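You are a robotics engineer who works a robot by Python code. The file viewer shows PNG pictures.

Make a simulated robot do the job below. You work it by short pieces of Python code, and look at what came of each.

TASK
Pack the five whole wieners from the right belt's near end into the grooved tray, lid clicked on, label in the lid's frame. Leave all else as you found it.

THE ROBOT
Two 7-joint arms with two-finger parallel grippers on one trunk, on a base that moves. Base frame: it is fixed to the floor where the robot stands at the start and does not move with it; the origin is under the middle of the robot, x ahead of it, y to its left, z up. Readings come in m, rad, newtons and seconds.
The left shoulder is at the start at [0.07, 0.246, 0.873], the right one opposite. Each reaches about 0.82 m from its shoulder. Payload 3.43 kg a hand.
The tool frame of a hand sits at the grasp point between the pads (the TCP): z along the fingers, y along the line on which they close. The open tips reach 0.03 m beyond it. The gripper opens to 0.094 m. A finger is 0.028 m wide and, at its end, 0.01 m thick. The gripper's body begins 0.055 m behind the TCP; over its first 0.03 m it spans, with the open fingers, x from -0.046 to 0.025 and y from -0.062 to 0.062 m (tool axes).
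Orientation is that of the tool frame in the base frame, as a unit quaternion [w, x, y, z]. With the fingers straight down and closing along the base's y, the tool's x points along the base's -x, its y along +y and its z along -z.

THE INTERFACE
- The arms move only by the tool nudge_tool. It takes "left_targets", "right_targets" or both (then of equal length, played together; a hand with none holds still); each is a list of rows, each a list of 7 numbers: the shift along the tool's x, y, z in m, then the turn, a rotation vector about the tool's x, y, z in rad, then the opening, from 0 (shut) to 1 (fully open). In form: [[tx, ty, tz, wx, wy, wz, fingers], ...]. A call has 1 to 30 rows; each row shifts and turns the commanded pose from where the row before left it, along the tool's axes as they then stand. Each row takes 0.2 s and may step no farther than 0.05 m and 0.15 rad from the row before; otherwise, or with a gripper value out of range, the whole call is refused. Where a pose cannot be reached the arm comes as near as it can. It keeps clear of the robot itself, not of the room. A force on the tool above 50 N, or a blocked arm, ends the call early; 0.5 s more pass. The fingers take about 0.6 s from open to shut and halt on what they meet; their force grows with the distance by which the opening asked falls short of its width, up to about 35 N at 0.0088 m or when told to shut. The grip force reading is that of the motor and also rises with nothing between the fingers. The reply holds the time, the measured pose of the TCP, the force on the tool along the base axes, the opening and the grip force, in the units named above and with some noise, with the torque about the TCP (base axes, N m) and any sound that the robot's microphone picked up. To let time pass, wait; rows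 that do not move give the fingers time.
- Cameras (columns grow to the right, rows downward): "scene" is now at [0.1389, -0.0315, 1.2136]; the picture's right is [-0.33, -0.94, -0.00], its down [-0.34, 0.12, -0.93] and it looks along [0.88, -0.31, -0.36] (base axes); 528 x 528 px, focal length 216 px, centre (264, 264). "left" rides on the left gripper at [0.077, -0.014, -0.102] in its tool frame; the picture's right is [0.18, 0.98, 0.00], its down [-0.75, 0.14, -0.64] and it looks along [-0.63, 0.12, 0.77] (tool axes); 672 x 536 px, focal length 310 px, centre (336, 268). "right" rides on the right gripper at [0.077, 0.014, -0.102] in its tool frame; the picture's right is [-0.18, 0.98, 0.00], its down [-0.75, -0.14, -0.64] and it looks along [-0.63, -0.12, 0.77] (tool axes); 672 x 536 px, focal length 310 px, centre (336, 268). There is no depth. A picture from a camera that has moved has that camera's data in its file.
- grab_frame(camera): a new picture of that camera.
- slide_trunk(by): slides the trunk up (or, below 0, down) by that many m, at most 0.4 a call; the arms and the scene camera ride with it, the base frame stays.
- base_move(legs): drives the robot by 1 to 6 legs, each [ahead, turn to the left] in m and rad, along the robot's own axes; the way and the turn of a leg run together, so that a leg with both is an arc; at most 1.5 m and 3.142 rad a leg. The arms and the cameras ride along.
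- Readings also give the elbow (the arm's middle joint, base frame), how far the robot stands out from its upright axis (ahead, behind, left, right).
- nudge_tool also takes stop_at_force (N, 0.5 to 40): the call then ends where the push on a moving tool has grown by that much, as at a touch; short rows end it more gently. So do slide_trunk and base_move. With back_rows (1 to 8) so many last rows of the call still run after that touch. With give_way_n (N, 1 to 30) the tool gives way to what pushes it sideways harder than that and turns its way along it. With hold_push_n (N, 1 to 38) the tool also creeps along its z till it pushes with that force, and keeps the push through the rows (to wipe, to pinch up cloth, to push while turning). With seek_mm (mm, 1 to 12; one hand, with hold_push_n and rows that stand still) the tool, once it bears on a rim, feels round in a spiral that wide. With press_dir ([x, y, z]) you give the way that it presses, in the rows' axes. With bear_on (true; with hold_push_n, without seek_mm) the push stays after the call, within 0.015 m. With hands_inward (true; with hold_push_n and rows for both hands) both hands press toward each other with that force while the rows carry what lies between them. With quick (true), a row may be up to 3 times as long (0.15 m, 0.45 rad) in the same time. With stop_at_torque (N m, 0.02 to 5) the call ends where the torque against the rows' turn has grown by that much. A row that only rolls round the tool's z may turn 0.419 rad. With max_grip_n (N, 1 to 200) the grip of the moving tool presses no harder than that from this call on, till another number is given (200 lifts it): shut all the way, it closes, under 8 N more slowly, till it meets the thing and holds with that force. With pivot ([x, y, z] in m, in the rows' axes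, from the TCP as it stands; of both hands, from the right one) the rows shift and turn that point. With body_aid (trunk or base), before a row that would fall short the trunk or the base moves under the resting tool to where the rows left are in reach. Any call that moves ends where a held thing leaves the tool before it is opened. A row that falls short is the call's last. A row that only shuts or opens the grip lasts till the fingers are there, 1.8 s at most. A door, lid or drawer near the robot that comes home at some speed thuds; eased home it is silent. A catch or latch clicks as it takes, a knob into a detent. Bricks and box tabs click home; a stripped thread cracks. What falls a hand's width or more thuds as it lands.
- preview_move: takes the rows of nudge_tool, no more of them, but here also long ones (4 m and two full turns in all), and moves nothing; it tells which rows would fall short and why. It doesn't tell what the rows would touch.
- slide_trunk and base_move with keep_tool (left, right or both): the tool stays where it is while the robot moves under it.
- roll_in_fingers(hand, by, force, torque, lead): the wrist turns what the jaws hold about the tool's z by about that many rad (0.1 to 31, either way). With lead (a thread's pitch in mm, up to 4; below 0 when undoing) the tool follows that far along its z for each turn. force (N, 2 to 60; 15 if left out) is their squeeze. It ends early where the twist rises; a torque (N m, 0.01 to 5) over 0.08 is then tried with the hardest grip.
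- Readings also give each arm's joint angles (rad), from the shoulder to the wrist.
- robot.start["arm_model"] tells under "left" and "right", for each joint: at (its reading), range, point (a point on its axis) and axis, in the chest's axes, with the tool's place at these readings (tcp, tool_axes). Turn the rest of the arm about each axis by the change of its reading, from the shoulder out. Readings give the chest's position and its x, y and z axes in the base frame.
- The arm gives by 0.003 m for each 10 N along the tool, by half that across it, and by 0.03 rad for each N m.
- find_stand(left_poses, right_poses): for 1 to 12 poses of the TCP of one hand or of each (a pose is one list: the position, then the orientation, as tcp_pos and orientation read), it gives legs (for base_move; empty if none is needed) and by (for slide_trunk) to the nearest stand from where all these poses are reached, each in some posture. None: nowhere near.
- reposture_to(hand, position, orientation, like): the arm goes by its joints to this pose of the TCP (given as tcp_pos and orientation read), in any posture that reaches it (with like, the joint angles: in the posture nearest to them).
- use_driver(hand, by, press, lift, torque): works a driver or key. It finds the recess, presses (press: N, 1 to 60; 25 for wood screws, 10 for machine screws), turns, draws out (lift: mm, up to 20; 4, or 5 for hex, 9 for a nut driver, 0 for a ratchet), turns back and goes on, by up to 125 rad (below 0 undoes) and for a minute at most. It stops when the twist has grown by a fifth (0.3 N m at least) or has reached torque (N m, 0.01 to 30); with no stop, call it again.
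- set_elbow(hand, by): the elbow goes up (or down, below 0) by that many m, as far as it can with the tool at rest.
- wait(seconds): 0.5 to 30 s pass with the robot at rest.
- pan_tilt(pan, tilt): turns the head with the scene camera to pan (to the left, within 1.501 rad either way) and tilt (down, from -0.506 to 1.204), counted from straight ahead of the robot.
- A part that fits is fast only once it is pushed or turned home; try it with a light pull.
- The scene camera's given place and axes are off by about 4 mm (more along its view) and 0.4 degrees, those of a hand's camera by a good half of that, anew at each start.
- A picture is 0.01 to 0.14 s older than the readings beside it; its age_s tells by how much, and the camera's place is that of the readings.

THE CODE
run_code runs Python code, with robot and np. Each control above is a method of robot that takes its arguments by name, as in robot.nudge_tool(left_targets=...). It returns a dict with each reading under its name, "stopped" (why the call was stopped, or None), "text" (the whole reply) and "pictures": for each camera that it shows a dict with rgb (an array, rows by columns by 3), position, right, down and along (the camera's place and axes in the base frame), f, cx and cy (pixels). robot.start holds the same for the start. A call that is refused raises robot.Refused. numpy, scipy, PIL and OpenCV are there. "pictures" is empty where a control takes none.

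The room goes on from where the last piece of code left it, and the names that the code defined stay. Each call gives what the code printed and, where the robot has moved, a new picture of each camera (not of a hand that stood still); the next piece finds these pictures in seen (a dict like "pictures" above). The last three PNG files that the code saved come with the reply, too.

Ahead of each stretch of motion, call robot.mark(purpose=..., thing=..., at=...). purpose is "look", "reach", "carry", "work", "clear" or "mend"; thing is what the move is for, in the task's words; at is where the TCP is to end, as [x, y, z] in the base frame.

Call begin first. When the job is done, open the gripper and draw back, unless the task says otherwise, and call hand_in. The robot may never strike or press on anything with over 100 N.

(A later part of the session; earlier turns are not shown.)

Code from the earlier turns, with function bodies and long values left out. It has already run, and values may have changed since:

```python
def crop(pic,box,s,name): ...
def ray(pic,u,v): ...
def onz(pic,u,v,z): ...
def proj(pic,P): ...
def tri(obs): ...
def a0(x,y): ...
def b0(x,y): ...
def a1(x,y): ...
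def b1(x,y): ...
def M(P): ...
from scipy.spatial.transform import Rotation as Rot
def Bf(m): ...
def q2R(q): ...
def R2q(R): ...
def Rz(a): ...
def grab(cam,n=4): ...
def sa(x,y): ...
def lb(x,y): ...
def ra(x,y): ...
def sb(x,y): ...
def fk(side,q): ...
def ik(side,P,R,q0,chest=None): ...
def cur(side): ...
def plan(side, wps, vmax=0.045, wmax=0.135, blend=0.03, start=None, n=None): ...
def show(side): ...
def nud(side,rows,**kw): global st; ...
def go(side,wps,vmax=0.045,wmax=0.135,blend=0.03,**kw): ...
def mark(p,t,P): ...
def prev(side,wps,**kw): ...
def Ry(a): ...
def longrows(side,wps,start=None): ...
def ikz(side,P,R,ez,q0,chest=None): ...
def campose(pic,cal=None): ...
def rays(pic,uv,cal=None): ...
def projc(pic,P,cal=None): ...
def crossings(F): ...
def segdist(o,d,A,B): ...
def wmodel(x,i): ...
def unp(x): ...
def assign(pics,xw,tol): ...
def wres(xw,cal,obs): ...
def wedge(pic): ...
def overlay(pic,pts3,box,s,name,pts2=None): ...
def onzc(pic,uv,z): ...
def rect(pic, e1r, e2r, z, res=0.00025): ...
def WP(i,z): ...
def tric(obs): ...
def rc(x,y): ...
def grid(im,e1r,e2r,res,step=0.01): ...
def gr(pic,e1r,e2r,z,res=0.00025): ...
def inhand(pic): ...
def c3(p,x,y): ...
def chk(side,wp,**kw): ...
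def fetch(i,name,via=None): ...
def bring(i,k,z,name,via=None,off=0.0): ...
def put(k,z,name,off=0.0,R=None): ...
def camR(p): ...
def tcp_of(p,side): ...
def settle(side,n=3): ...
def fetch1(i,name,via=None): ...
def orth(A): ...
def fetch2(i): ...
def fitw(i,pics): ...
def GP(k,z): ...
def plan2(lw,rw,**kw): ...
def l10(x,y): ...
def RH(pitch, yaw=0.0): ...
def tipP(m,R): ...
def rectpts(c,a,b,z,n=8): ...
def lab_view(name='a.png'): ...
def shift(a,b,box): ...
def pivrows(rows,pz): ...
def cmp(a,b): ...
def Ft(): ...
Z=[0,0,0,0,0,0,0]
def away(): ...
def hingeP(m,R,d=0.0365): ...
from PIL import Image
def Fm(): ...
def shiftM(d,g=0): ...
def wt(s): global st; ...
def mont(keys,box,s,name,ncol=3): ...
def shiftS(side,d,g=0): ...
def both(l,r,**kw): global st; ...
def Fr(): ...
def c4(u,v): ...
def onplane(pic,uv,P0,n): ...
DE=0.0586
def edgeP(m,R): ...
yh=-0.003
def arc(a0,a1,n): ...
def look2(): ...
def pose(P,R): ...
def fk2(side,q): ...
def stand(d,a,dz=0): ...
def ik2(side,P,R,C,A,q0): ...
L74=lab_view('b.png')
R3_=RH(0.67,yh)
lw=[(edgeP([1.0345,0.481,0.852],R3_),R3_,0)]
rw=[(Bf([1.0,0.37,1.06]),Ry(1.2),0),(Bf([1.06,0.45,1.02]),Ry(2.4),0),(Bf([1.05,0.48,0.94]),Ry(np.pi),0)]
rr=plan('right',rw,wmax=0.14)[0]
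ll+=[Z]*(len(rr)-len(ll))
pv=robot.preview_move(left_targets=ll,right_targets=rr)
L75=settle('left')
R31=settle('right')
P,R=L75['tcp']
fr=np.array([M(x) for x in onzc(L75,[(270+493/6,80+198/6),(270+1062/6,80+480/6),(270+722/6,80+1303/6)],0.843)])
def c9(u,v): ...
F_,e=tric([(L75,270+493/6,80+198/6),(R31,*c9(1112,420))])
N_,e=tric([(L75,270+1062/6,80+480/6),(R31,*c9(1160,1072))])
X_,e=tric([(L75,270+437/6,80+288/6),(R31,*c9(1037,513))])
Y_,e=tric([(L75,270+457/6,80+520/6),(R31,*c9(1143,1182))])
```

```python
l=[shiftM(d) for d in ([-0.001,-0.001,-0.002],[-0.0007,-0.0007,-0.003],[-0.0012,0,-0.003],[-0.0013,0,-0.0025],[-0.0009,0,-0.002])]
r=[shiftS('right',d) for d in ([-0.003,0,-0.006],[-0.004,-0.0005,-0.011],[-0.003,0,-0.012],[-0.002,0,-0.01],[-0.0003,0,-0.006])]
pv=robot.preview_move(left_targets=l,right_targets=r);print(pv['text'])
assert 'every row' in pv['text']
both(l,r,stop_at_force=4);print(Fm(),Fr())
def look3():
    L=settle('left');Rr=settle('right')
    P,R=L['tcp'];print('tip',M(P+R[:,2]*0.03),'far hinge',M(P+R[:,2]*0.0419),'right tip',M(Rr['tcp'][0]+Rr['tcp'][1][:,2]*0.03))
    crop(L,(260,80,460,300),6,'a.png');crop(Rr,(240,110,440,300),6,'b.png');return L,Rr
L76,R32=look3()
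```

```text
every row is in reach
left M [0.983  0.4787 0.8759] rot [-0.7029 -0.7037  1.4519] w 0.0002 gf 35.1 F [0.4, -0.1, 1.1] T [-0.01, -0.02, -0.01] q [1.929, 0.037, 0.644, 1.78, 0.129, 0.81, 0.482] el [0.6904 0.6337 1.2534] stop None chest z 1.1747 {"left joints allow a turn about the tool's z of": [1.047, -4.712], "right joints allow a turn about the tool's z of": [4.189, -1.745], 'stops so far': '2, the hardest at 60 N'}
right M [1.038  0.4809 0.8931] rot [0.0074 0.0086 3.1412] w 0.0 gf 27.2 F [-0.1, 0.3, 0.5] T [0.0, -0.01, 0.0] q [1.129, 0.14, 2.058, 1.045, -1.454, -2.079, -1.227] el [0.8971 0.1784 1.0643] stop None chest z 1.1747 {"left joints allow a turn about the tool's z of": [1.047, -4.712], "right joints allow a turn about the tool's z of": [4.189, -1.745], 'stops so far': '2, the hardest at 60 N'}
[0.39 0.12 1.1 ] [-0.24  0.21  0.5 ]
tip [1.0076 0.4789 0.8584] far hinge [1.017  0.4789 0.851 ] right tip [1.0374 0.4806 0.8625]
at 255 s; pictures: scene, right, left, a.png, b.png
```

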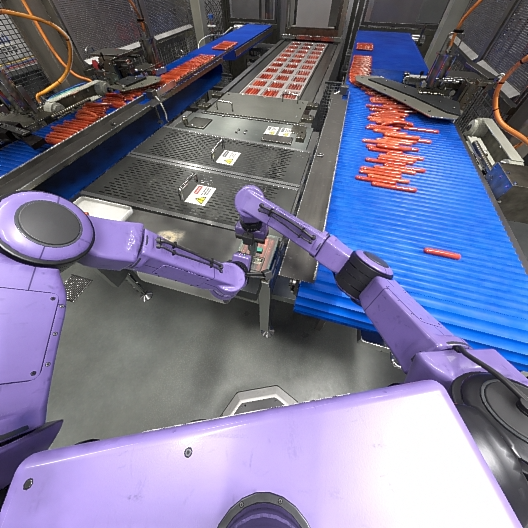

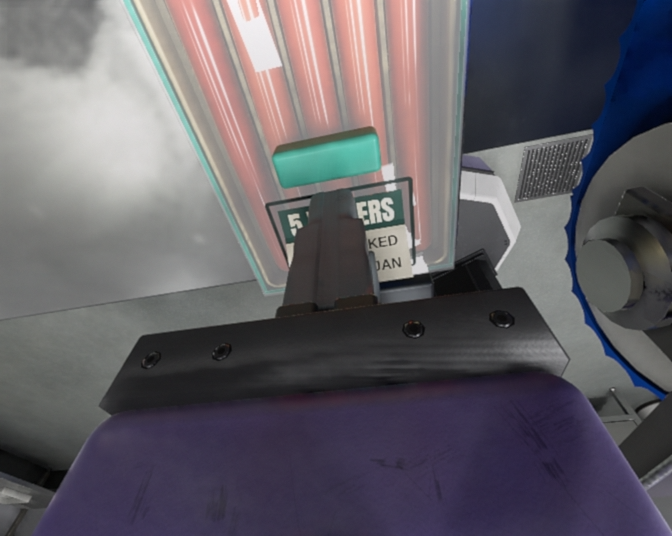

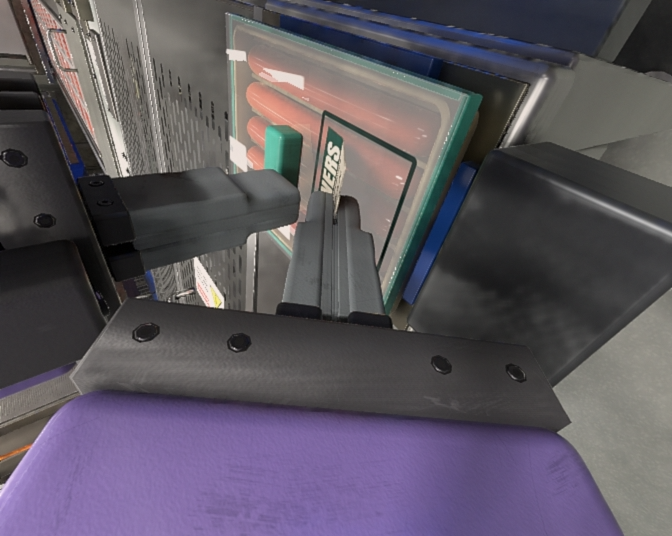

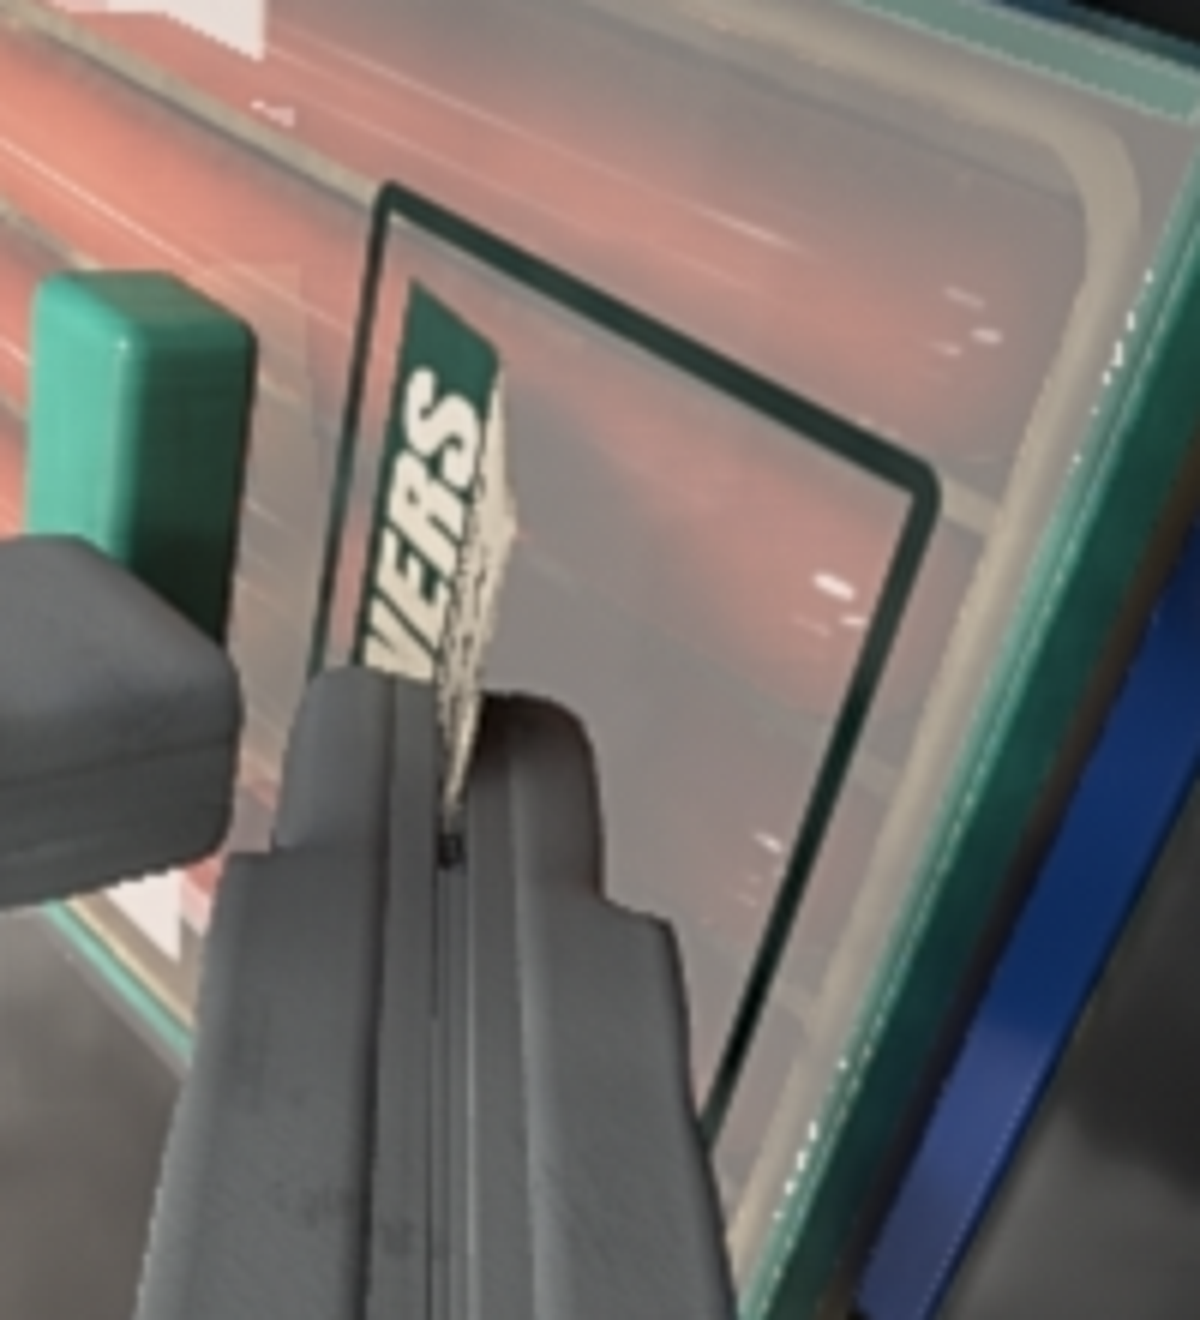

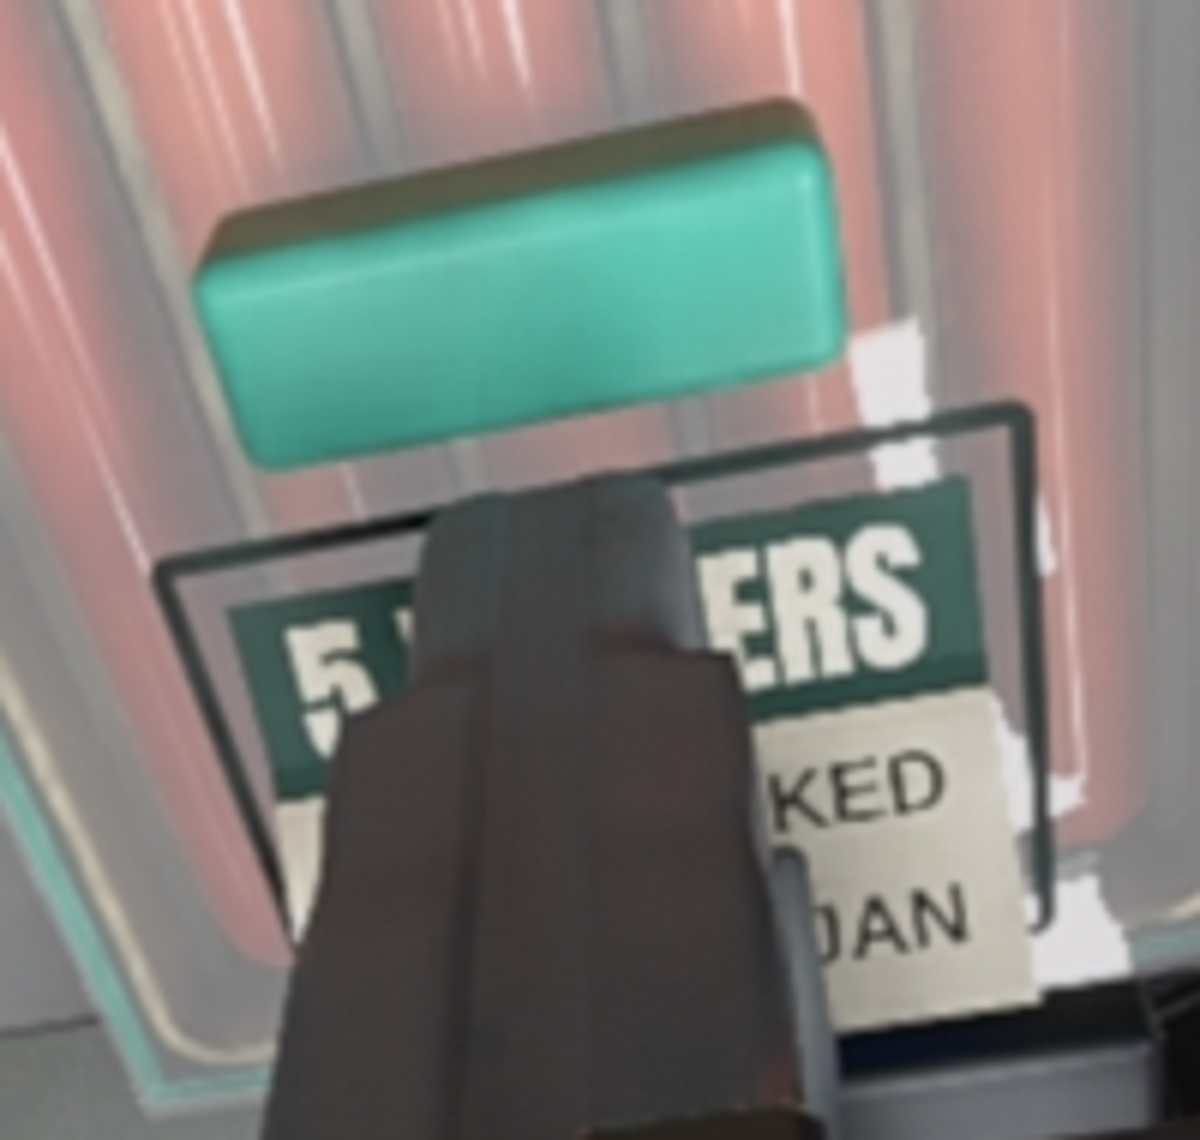

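```python
def cl(u,v): return (260+u/6,80+v/6)
def cr(u,v): return (240+u/6,110+v/6)
for nm,a_,b_ in (('frame FR',(388,197),(1020,413)),('label FR',(414,279),(967,476)),('hinge R',(497,355),(984,652)),('label NR',(517,520),(1041,1000))):
    X_,e=tric([(L76,*cl(*a_)),(R32,*cr(*b_))]);print(nm,M(X_),e)
print('frame far',[M(x) for x in onzc(R32,[cr(1020,413),cr(160,568)],0.843)])
print('label far',[M(x) for x in onzc(R32,[cr(967,476),cr(226,607)],0.8435)])
print('bar near top',[M(x) for x in onzc(R32,[cr(843,355),cr(258,472)],0.856)])
```

```text
frame FR [1.0414 0.4406 0.8442] [array([0.1, 1.7]), array([ 1.4, -0.6])]
label FR [1.0365 0.4455 0.8443] [array([0. , 1.7]), array([ 1.3, -0.6])]
hinge R [1.0207 0.4456 0.8483] [array([-0.1,  1.4]), array([ 1. , -0.5])]
label NR [0.9949 0.4452 0.8681] [array([-0.1,  0.9]), array([ 0.5, -0.3])]
frame far [array([1.0406, 0.4411, 0.843 ]), array([1.0404, 0.5192, 0.843 ])]
label far [array([1.0358, 0.446 , 0.8435]), array([1.0356, 0.5143, 0.8435])]
bar near top [array([1.0543, 0.4567, 0.856 ]), array([1.0535, 0.5041, 0.856 ])]
at 255 s; pictures: none, as the robot has not moved
```

```python
mark('work','label',Bf([1.0375,0.4805,0.872]))
r=[shiftS('right',[0,0,-d]) for d in (0.005,0.005,0.004,0.002,0.0015,0.0015,0.001)]
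nud('right',r,stop_at_force=12);print(Fm(),Fr())
L77,R33=look3()
```

```text
right M [1.0377 0.4812 0.876 ] rot [0.0074 0.0086 3.1412] w 0.0 gf 27.2 F [-1.5, -1.8, 4.0] T [-0.01, 0.09, 0.03] q [1.114, 0.134, 2.037, 1.016, -1.489, -2.019, -1.271] el [0.8939 0.1778 1.0597] stop None chest z 1.1747 {"right joints allow a turn about the tool's z of": [4.189, -1.571], 'stops so far': '2, the hardest at 60 N'}
[ 1.06  0.17 -2.7 ] [-0.36 -2.32  4.  ]
tip [1.0074 0.4791 0.8577] far hinge [1.0167 0.4791 0.8502] right tip [1.0365 0.4808 0.8454]
at 257 s; pictures: scene, right, a.png, b.png
```

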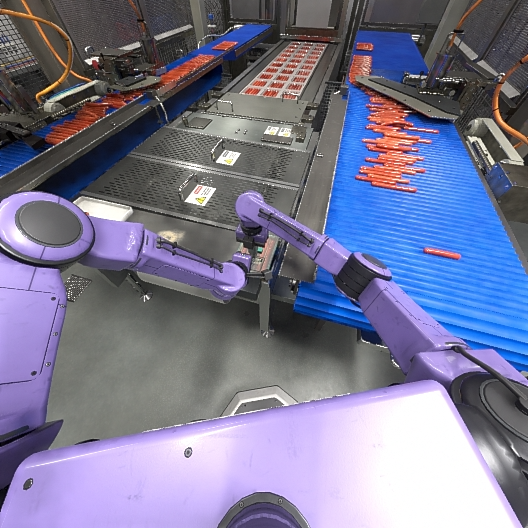

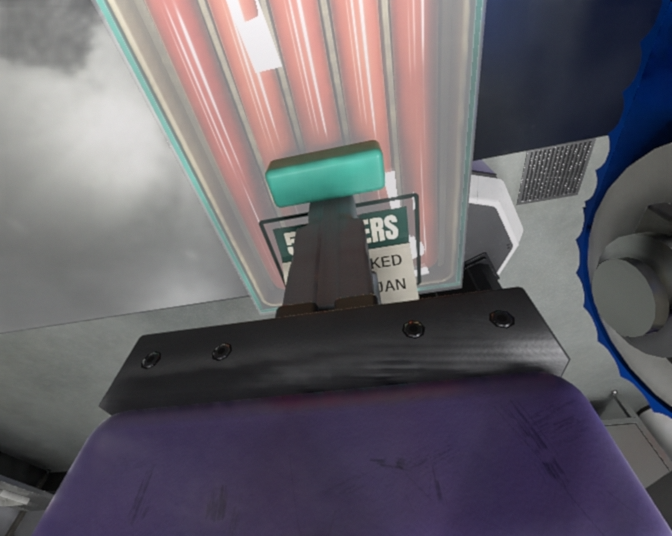

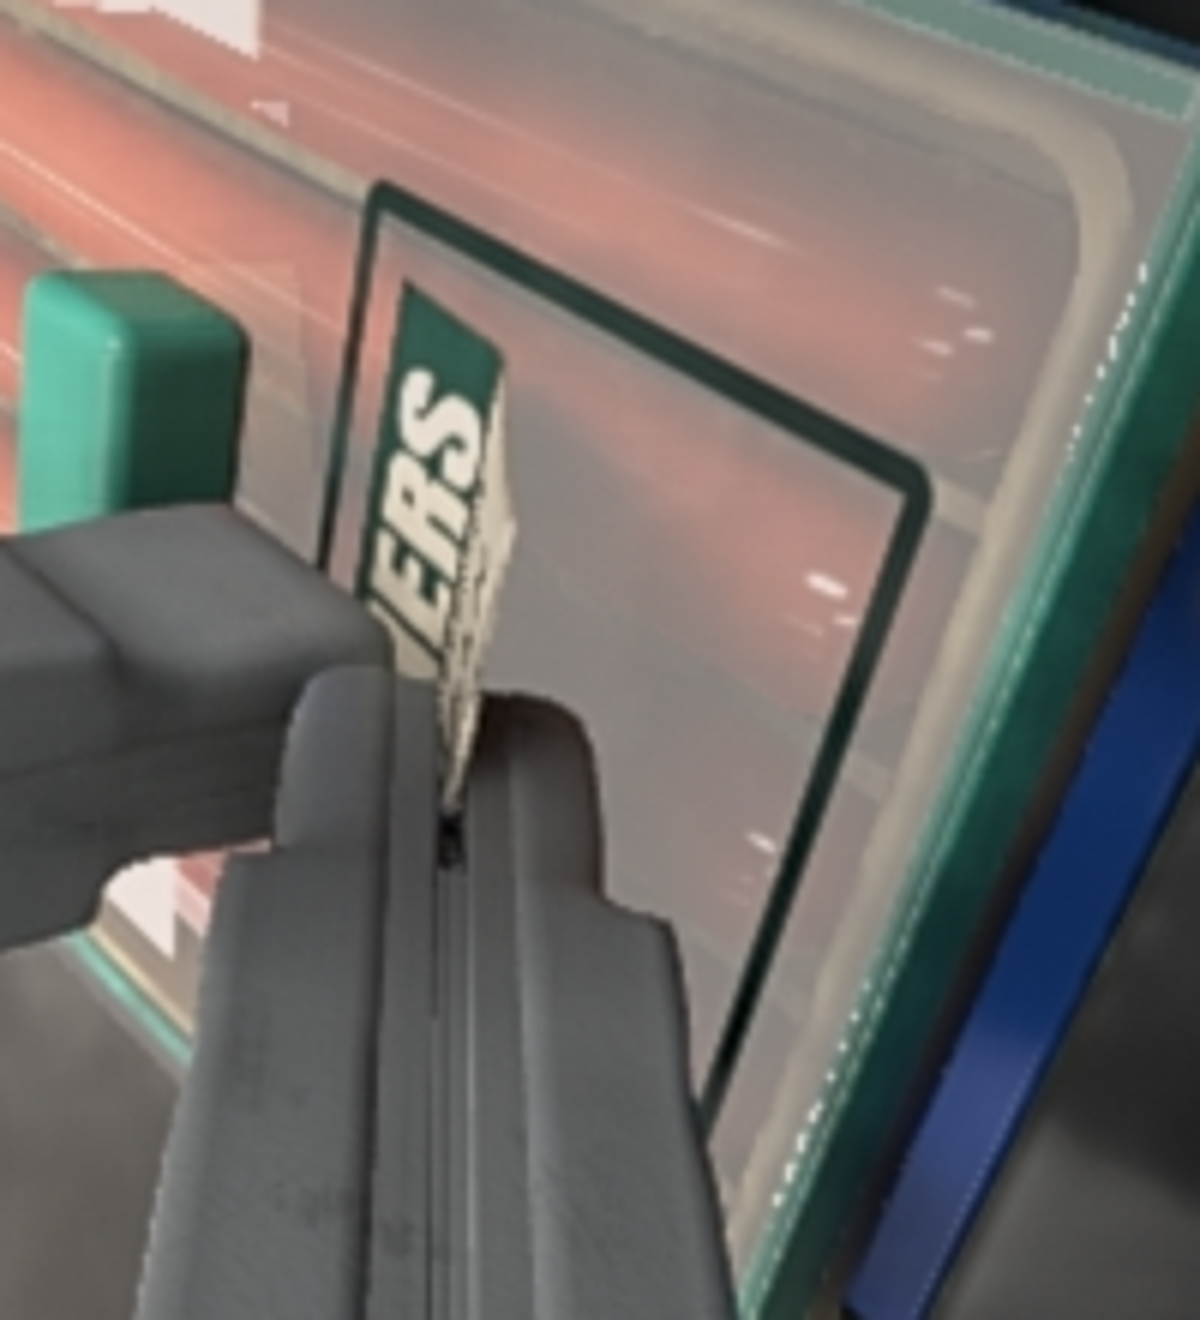

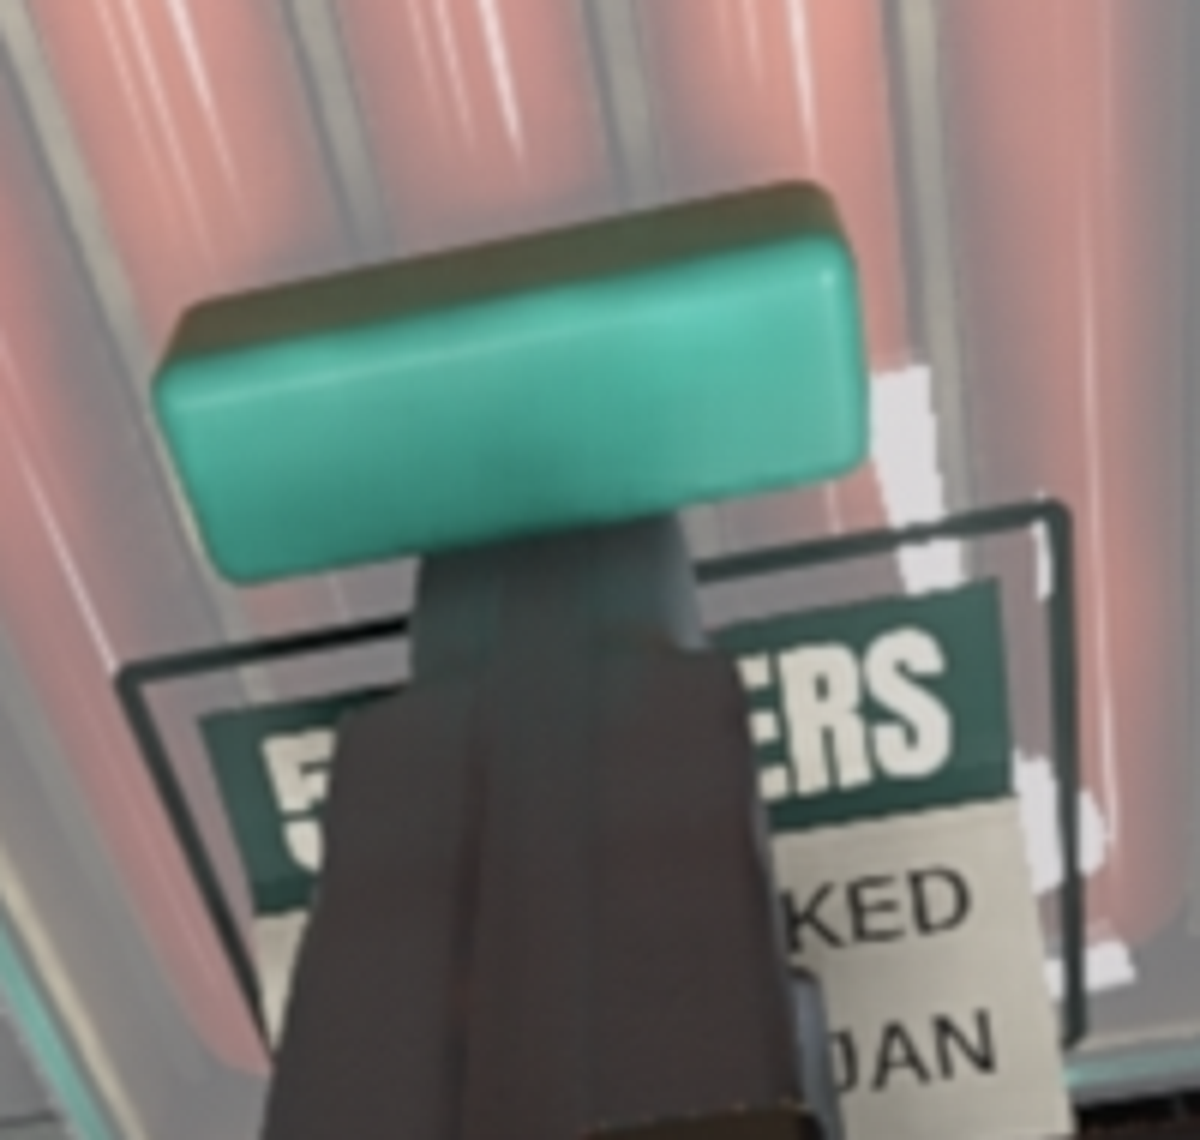

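```python
l=[shiftM([0.0003,0,-0.0005],0),shiftM([0.0007,0,0],0.07),[0,0,0,0,0,0,0.07],[0,0,0,0,0,0,0.07]]
r=[shiftS('right',[0,-0.0005,-0.002]),shiftS('right',[0,0,-0.0015]),Z,Z]
both(l,r);print(Fm(),Fr())
L78,R34=look3()
```

```text
left M [0.9841 0.4772 0.8765] rot [-0.7043 -0.7092  1.4499] w 0.0065 gf 0.1 F [0.2, 0.6, 0.1] T [0.02, -0.02, -0.02] q [1.927, 0.035, 0.644, 1.778, 0.124, 0.815, 0.482] el [0.6903 0.6336 1.253 ] stop None chest z 1.1747 {'left_mean force': [-0.13, 0.05, 0.51], 'right_mean force': [-0.02, -1.03, 8.13], "left joints allow a turn about the tool's z of": [1.047, -4.712], "right joints allow a turn about the tool's z of": [4.189, -1.571], 'stops so far': '2, the hardest at 60 N'}
right M [1.0381 0.4811 0.8723] rot [0.0044 0.0077 3.1412] w 0.0 gf 26.6 F [-0.8, -1.2, 8.8] T [0.01, 0.08, 0.02] q [1.114, 0.134, 2.032, 1.011, -1.494, -2.007, -1.278] el [0.8954 0.179  1.0607] stop None chest z 1.1747 {'left_mean force': [-0.13, 0.05, 0.51], 'right_mean force': [-0.02, -1.03, 8.13], "left joints allow a turn about the tool's z of": [1.047, -4.712], "right joints allow a turn about the tool's z of": [4.189, -1.571], 'stops so far': '2, the hardest at 60 N'}
[-0.14 -0.02  0.51] [ 0.51 -0.89  8.13]
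tip [1.0083 0.4789 0.8586] far hinge [1.0177 0.479  0.8512] right tip [1.0368 0.4808 0.8449]
at 258 s; pictures: scene, left, a.png, b.png
```

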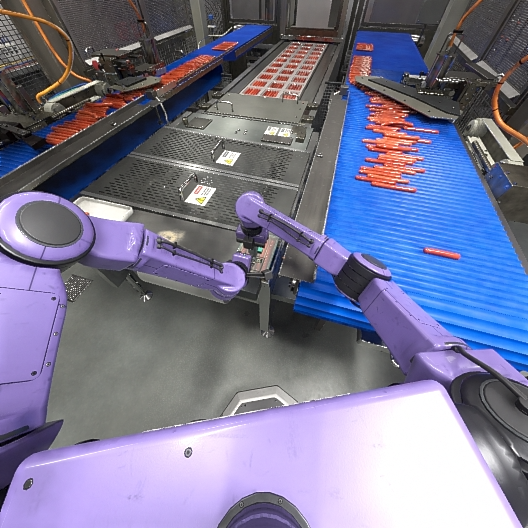

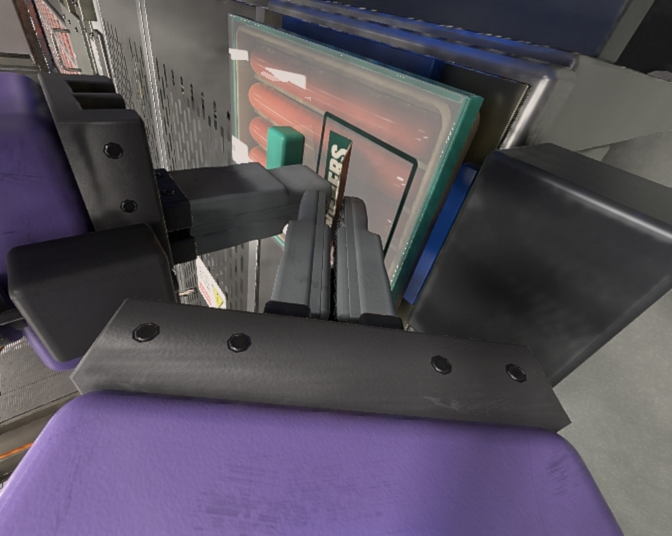

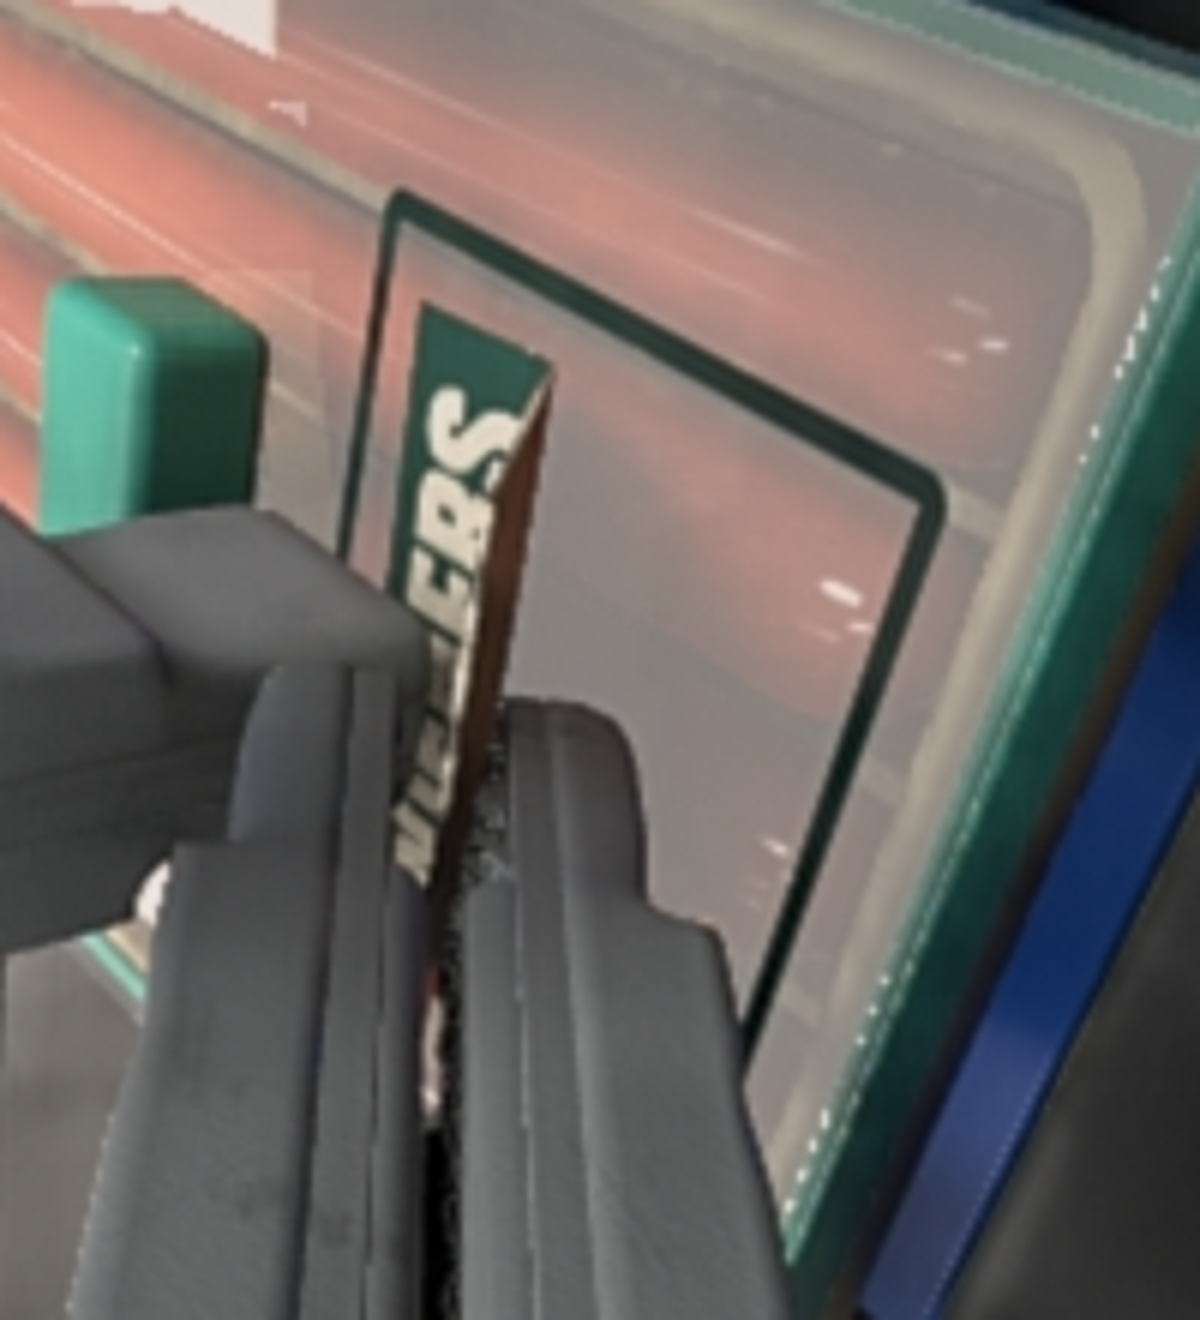

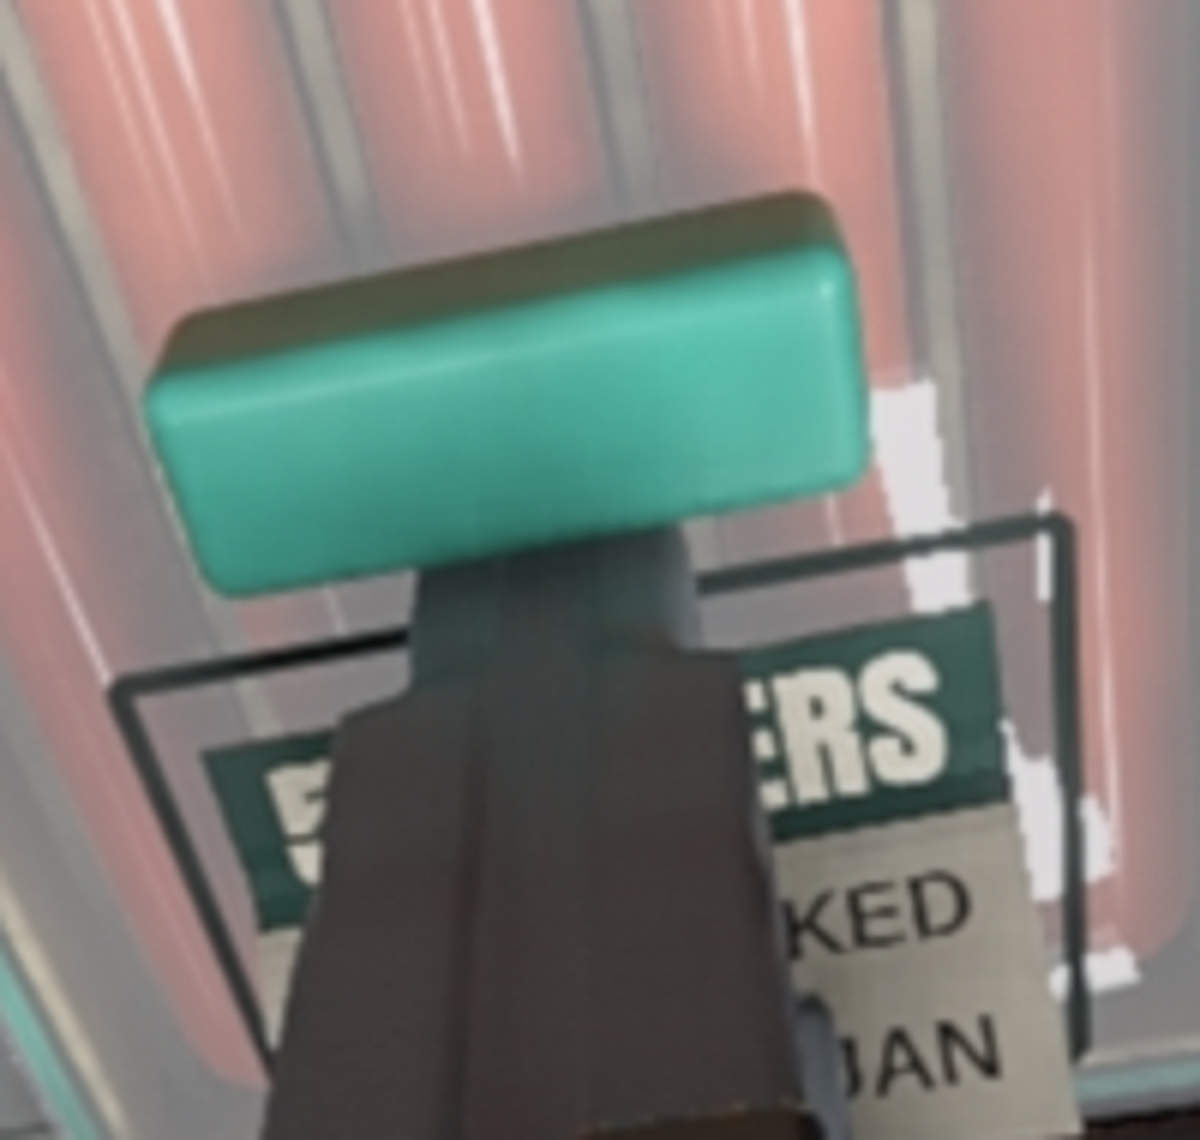

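```python
P,R=cur('left')
mark('clear','label',P-R[:,2]*0.04)
rows=[[0,0.0005,-0.004,0,0,0,0.07],[0,0.001,-0.008,0,0,0,0.07],[0,0.002,-0.01,0,0,0,0.07],[-0.001,0.003,-0.011,0,0,0,0.07],[-0.001,0.002,-0.007,0,0,0,0.07]]
nud('left',rows,stop_at_force=8);print(Fm(),Fr())
L79,R35=look3()
im=gr(L79,(0.965,1.06),(0.425,0.535),0.8432,res=0.0001)
(im if isinstance(im,Image.Image) else Image.fromarray(im)).save('c.png')
```

```text
left M [0.9467 0.4812 0.8942] rot [-0.7035 -0.7112  1.4497] w 0.0065 gf 0.1 F [-0.3, -0.1, -0.5] T [0.02, 0.02, 0.05] q [2.012, 0.093, 0.641, 1.957, 0.077, 0.902, 0.494] el [0.6777 0.6464 1.278 ] stop None chest z 1.1746 {"left joints allow a turn about the tool's z of": [1.047, -4.712], 'stops so far': '2, the hardest at 60 N'}
[-0.21 -0.24 -0.5 ] [-0.63 -1.08  7.5 ]
tip [0.9702 0.482  0.8763] far hinge [0.9796 0.482  0.869 ] right tip [1.0368 0.4809 0.8449]
at 260 s; pictures: scene, left, a.png, b.png, c.png
```

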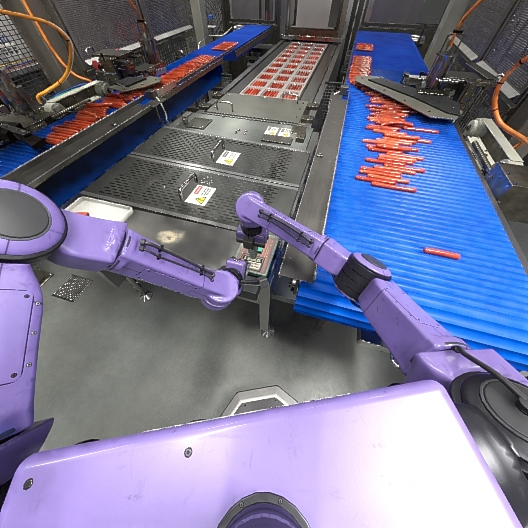

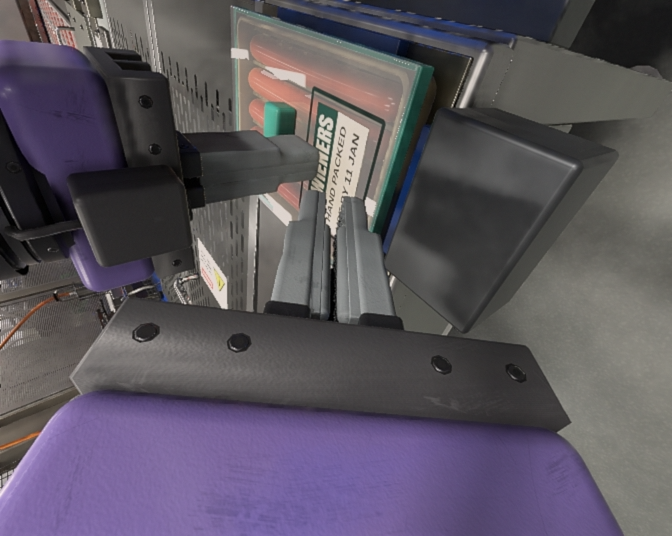

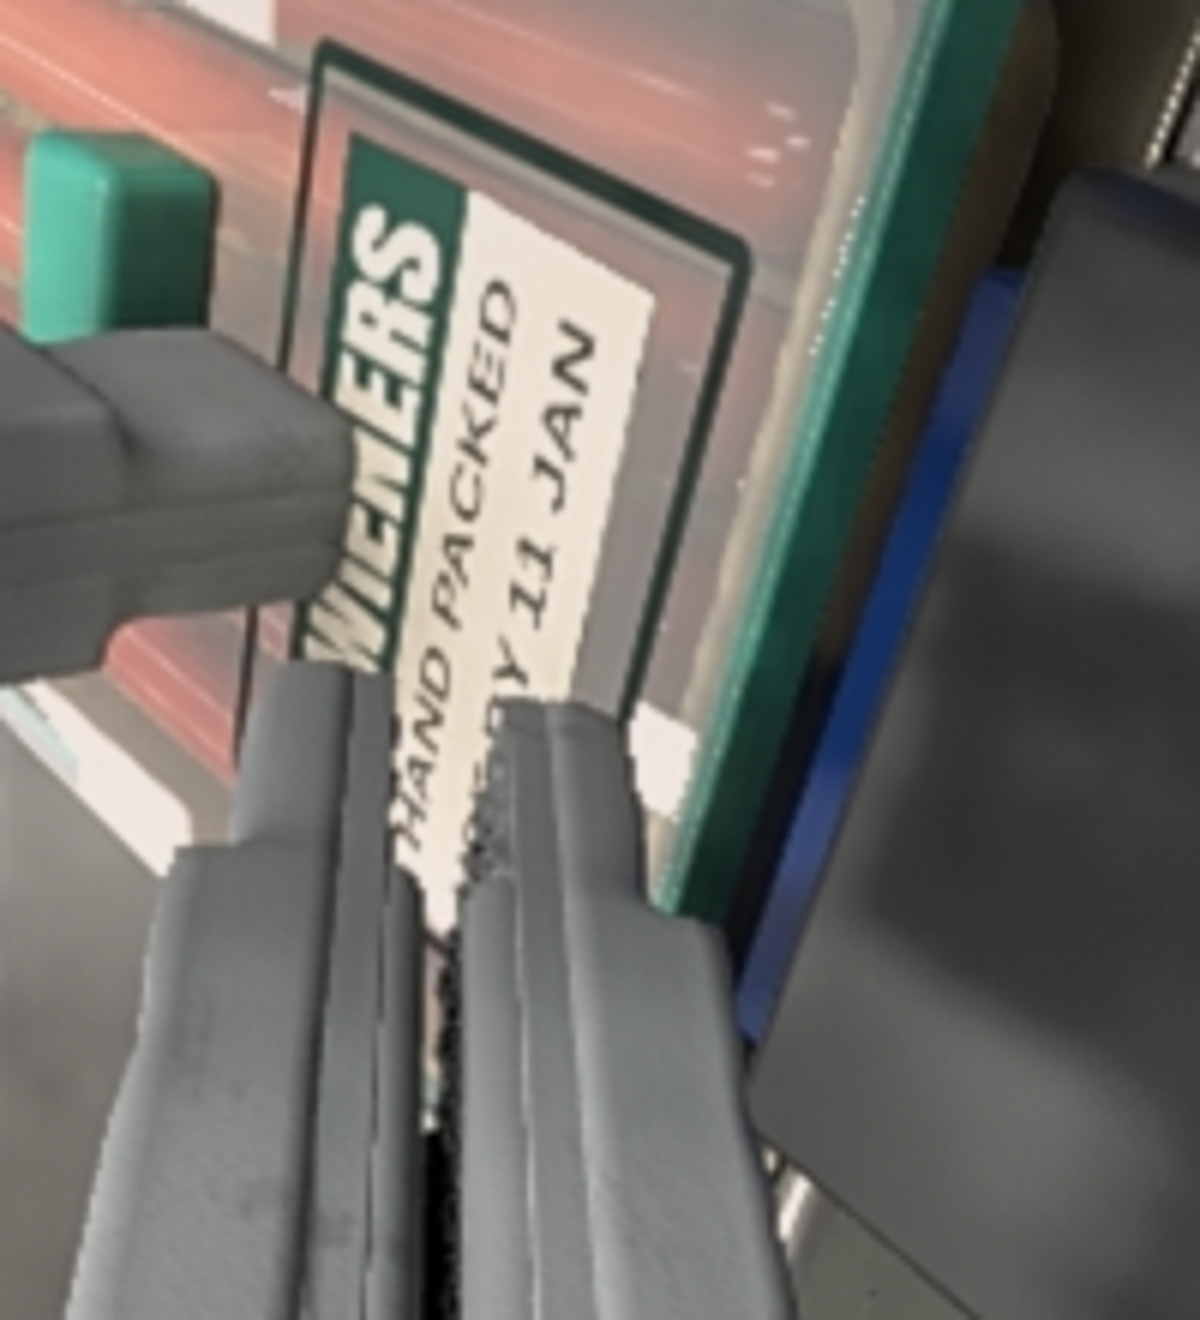

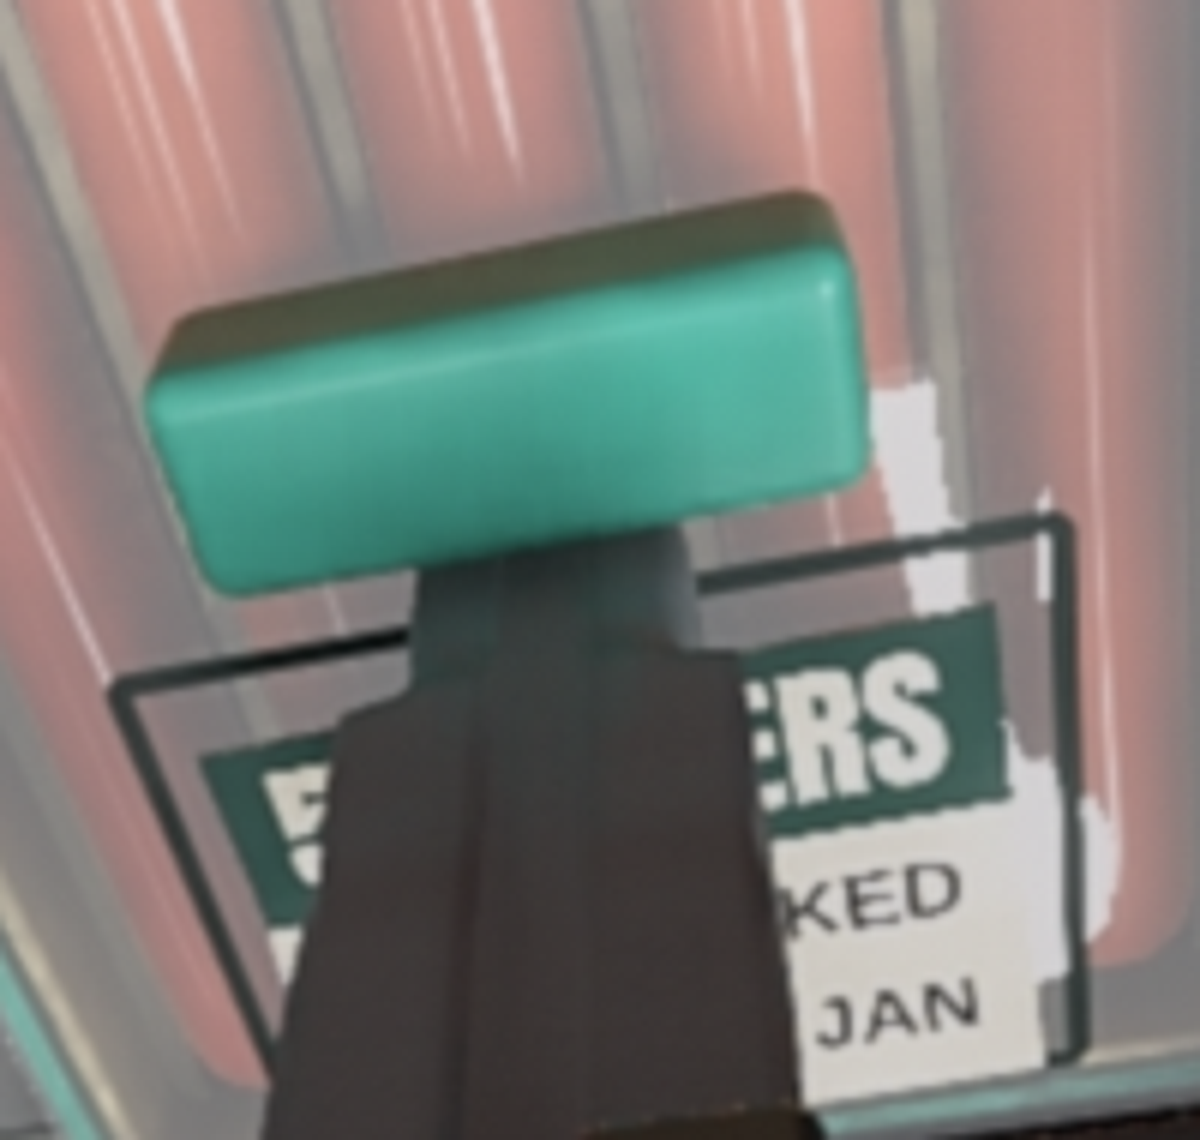

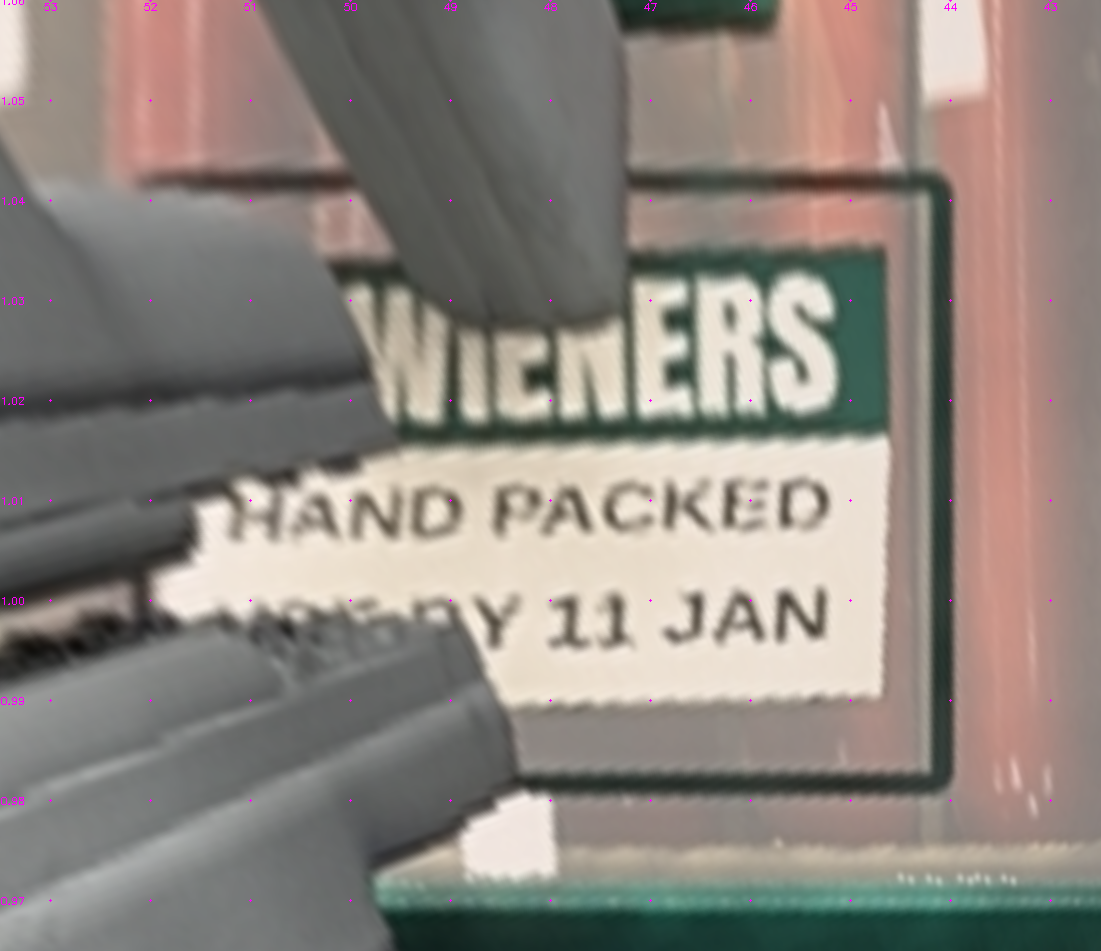

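```python
im=gr(R35,(0.965,1.06),(0.425,0.535),0.843,res=0.0001)
(im if isinstance(im,Image.Image) else Image.fromarray(im)).save('a.png')
print('frame far',[M(x) for x in onzc(R35,[cr(1063,522),cr(118,688)],0.843)])
print('label far',[M(x) for x in onzc(R35,[cr(996,604),cr(200,762)],0.8435)])
for nm,a_,b_ in (('frame FR',(322,50),(1063,522)),('label FR',(353,131),(996,604)),('band R',(470,192),(1012,797)),('frame NR',(742,252),(1080,1055)),('label NR',(656,297),(1048,1068))):
    X_,e=tric([(L79,*cl(*a_)),(R35,*cr(*b_))]);print(nm,M(X_),e)
```

```text
frame far [array([1.0387, 0.4413, 0.843 ]), array([1.038 , 0.5207, 0.843 ])]
label far [array([1.0325, 0.4469, 0.8435]), array([1.0297, 0.516 , 0.8435])]
frame FR [1.0396 0.4411 0.8445] [array([0.1, 1. ]), array([ 1.1, -0.4])]
label FR [1.0332 0.4465 0.8444] [array([0. , 1.1]), array([ 1.1, -0.5])]
band R [1.014  0.4462 0.8451] [array([-0.,  1.]), array([ 0.9, -0.4])]
frame NR [0.9808 0.4407 0.8446] [array([-0.1,  1. ]), array([ 0.7, -0.3])]
label NR [0.9844 0.4449 0.8494] [array([-0. ,  0.4]), array([ 0.3, -0.2])]
at 260 s; pictures: a.png
```

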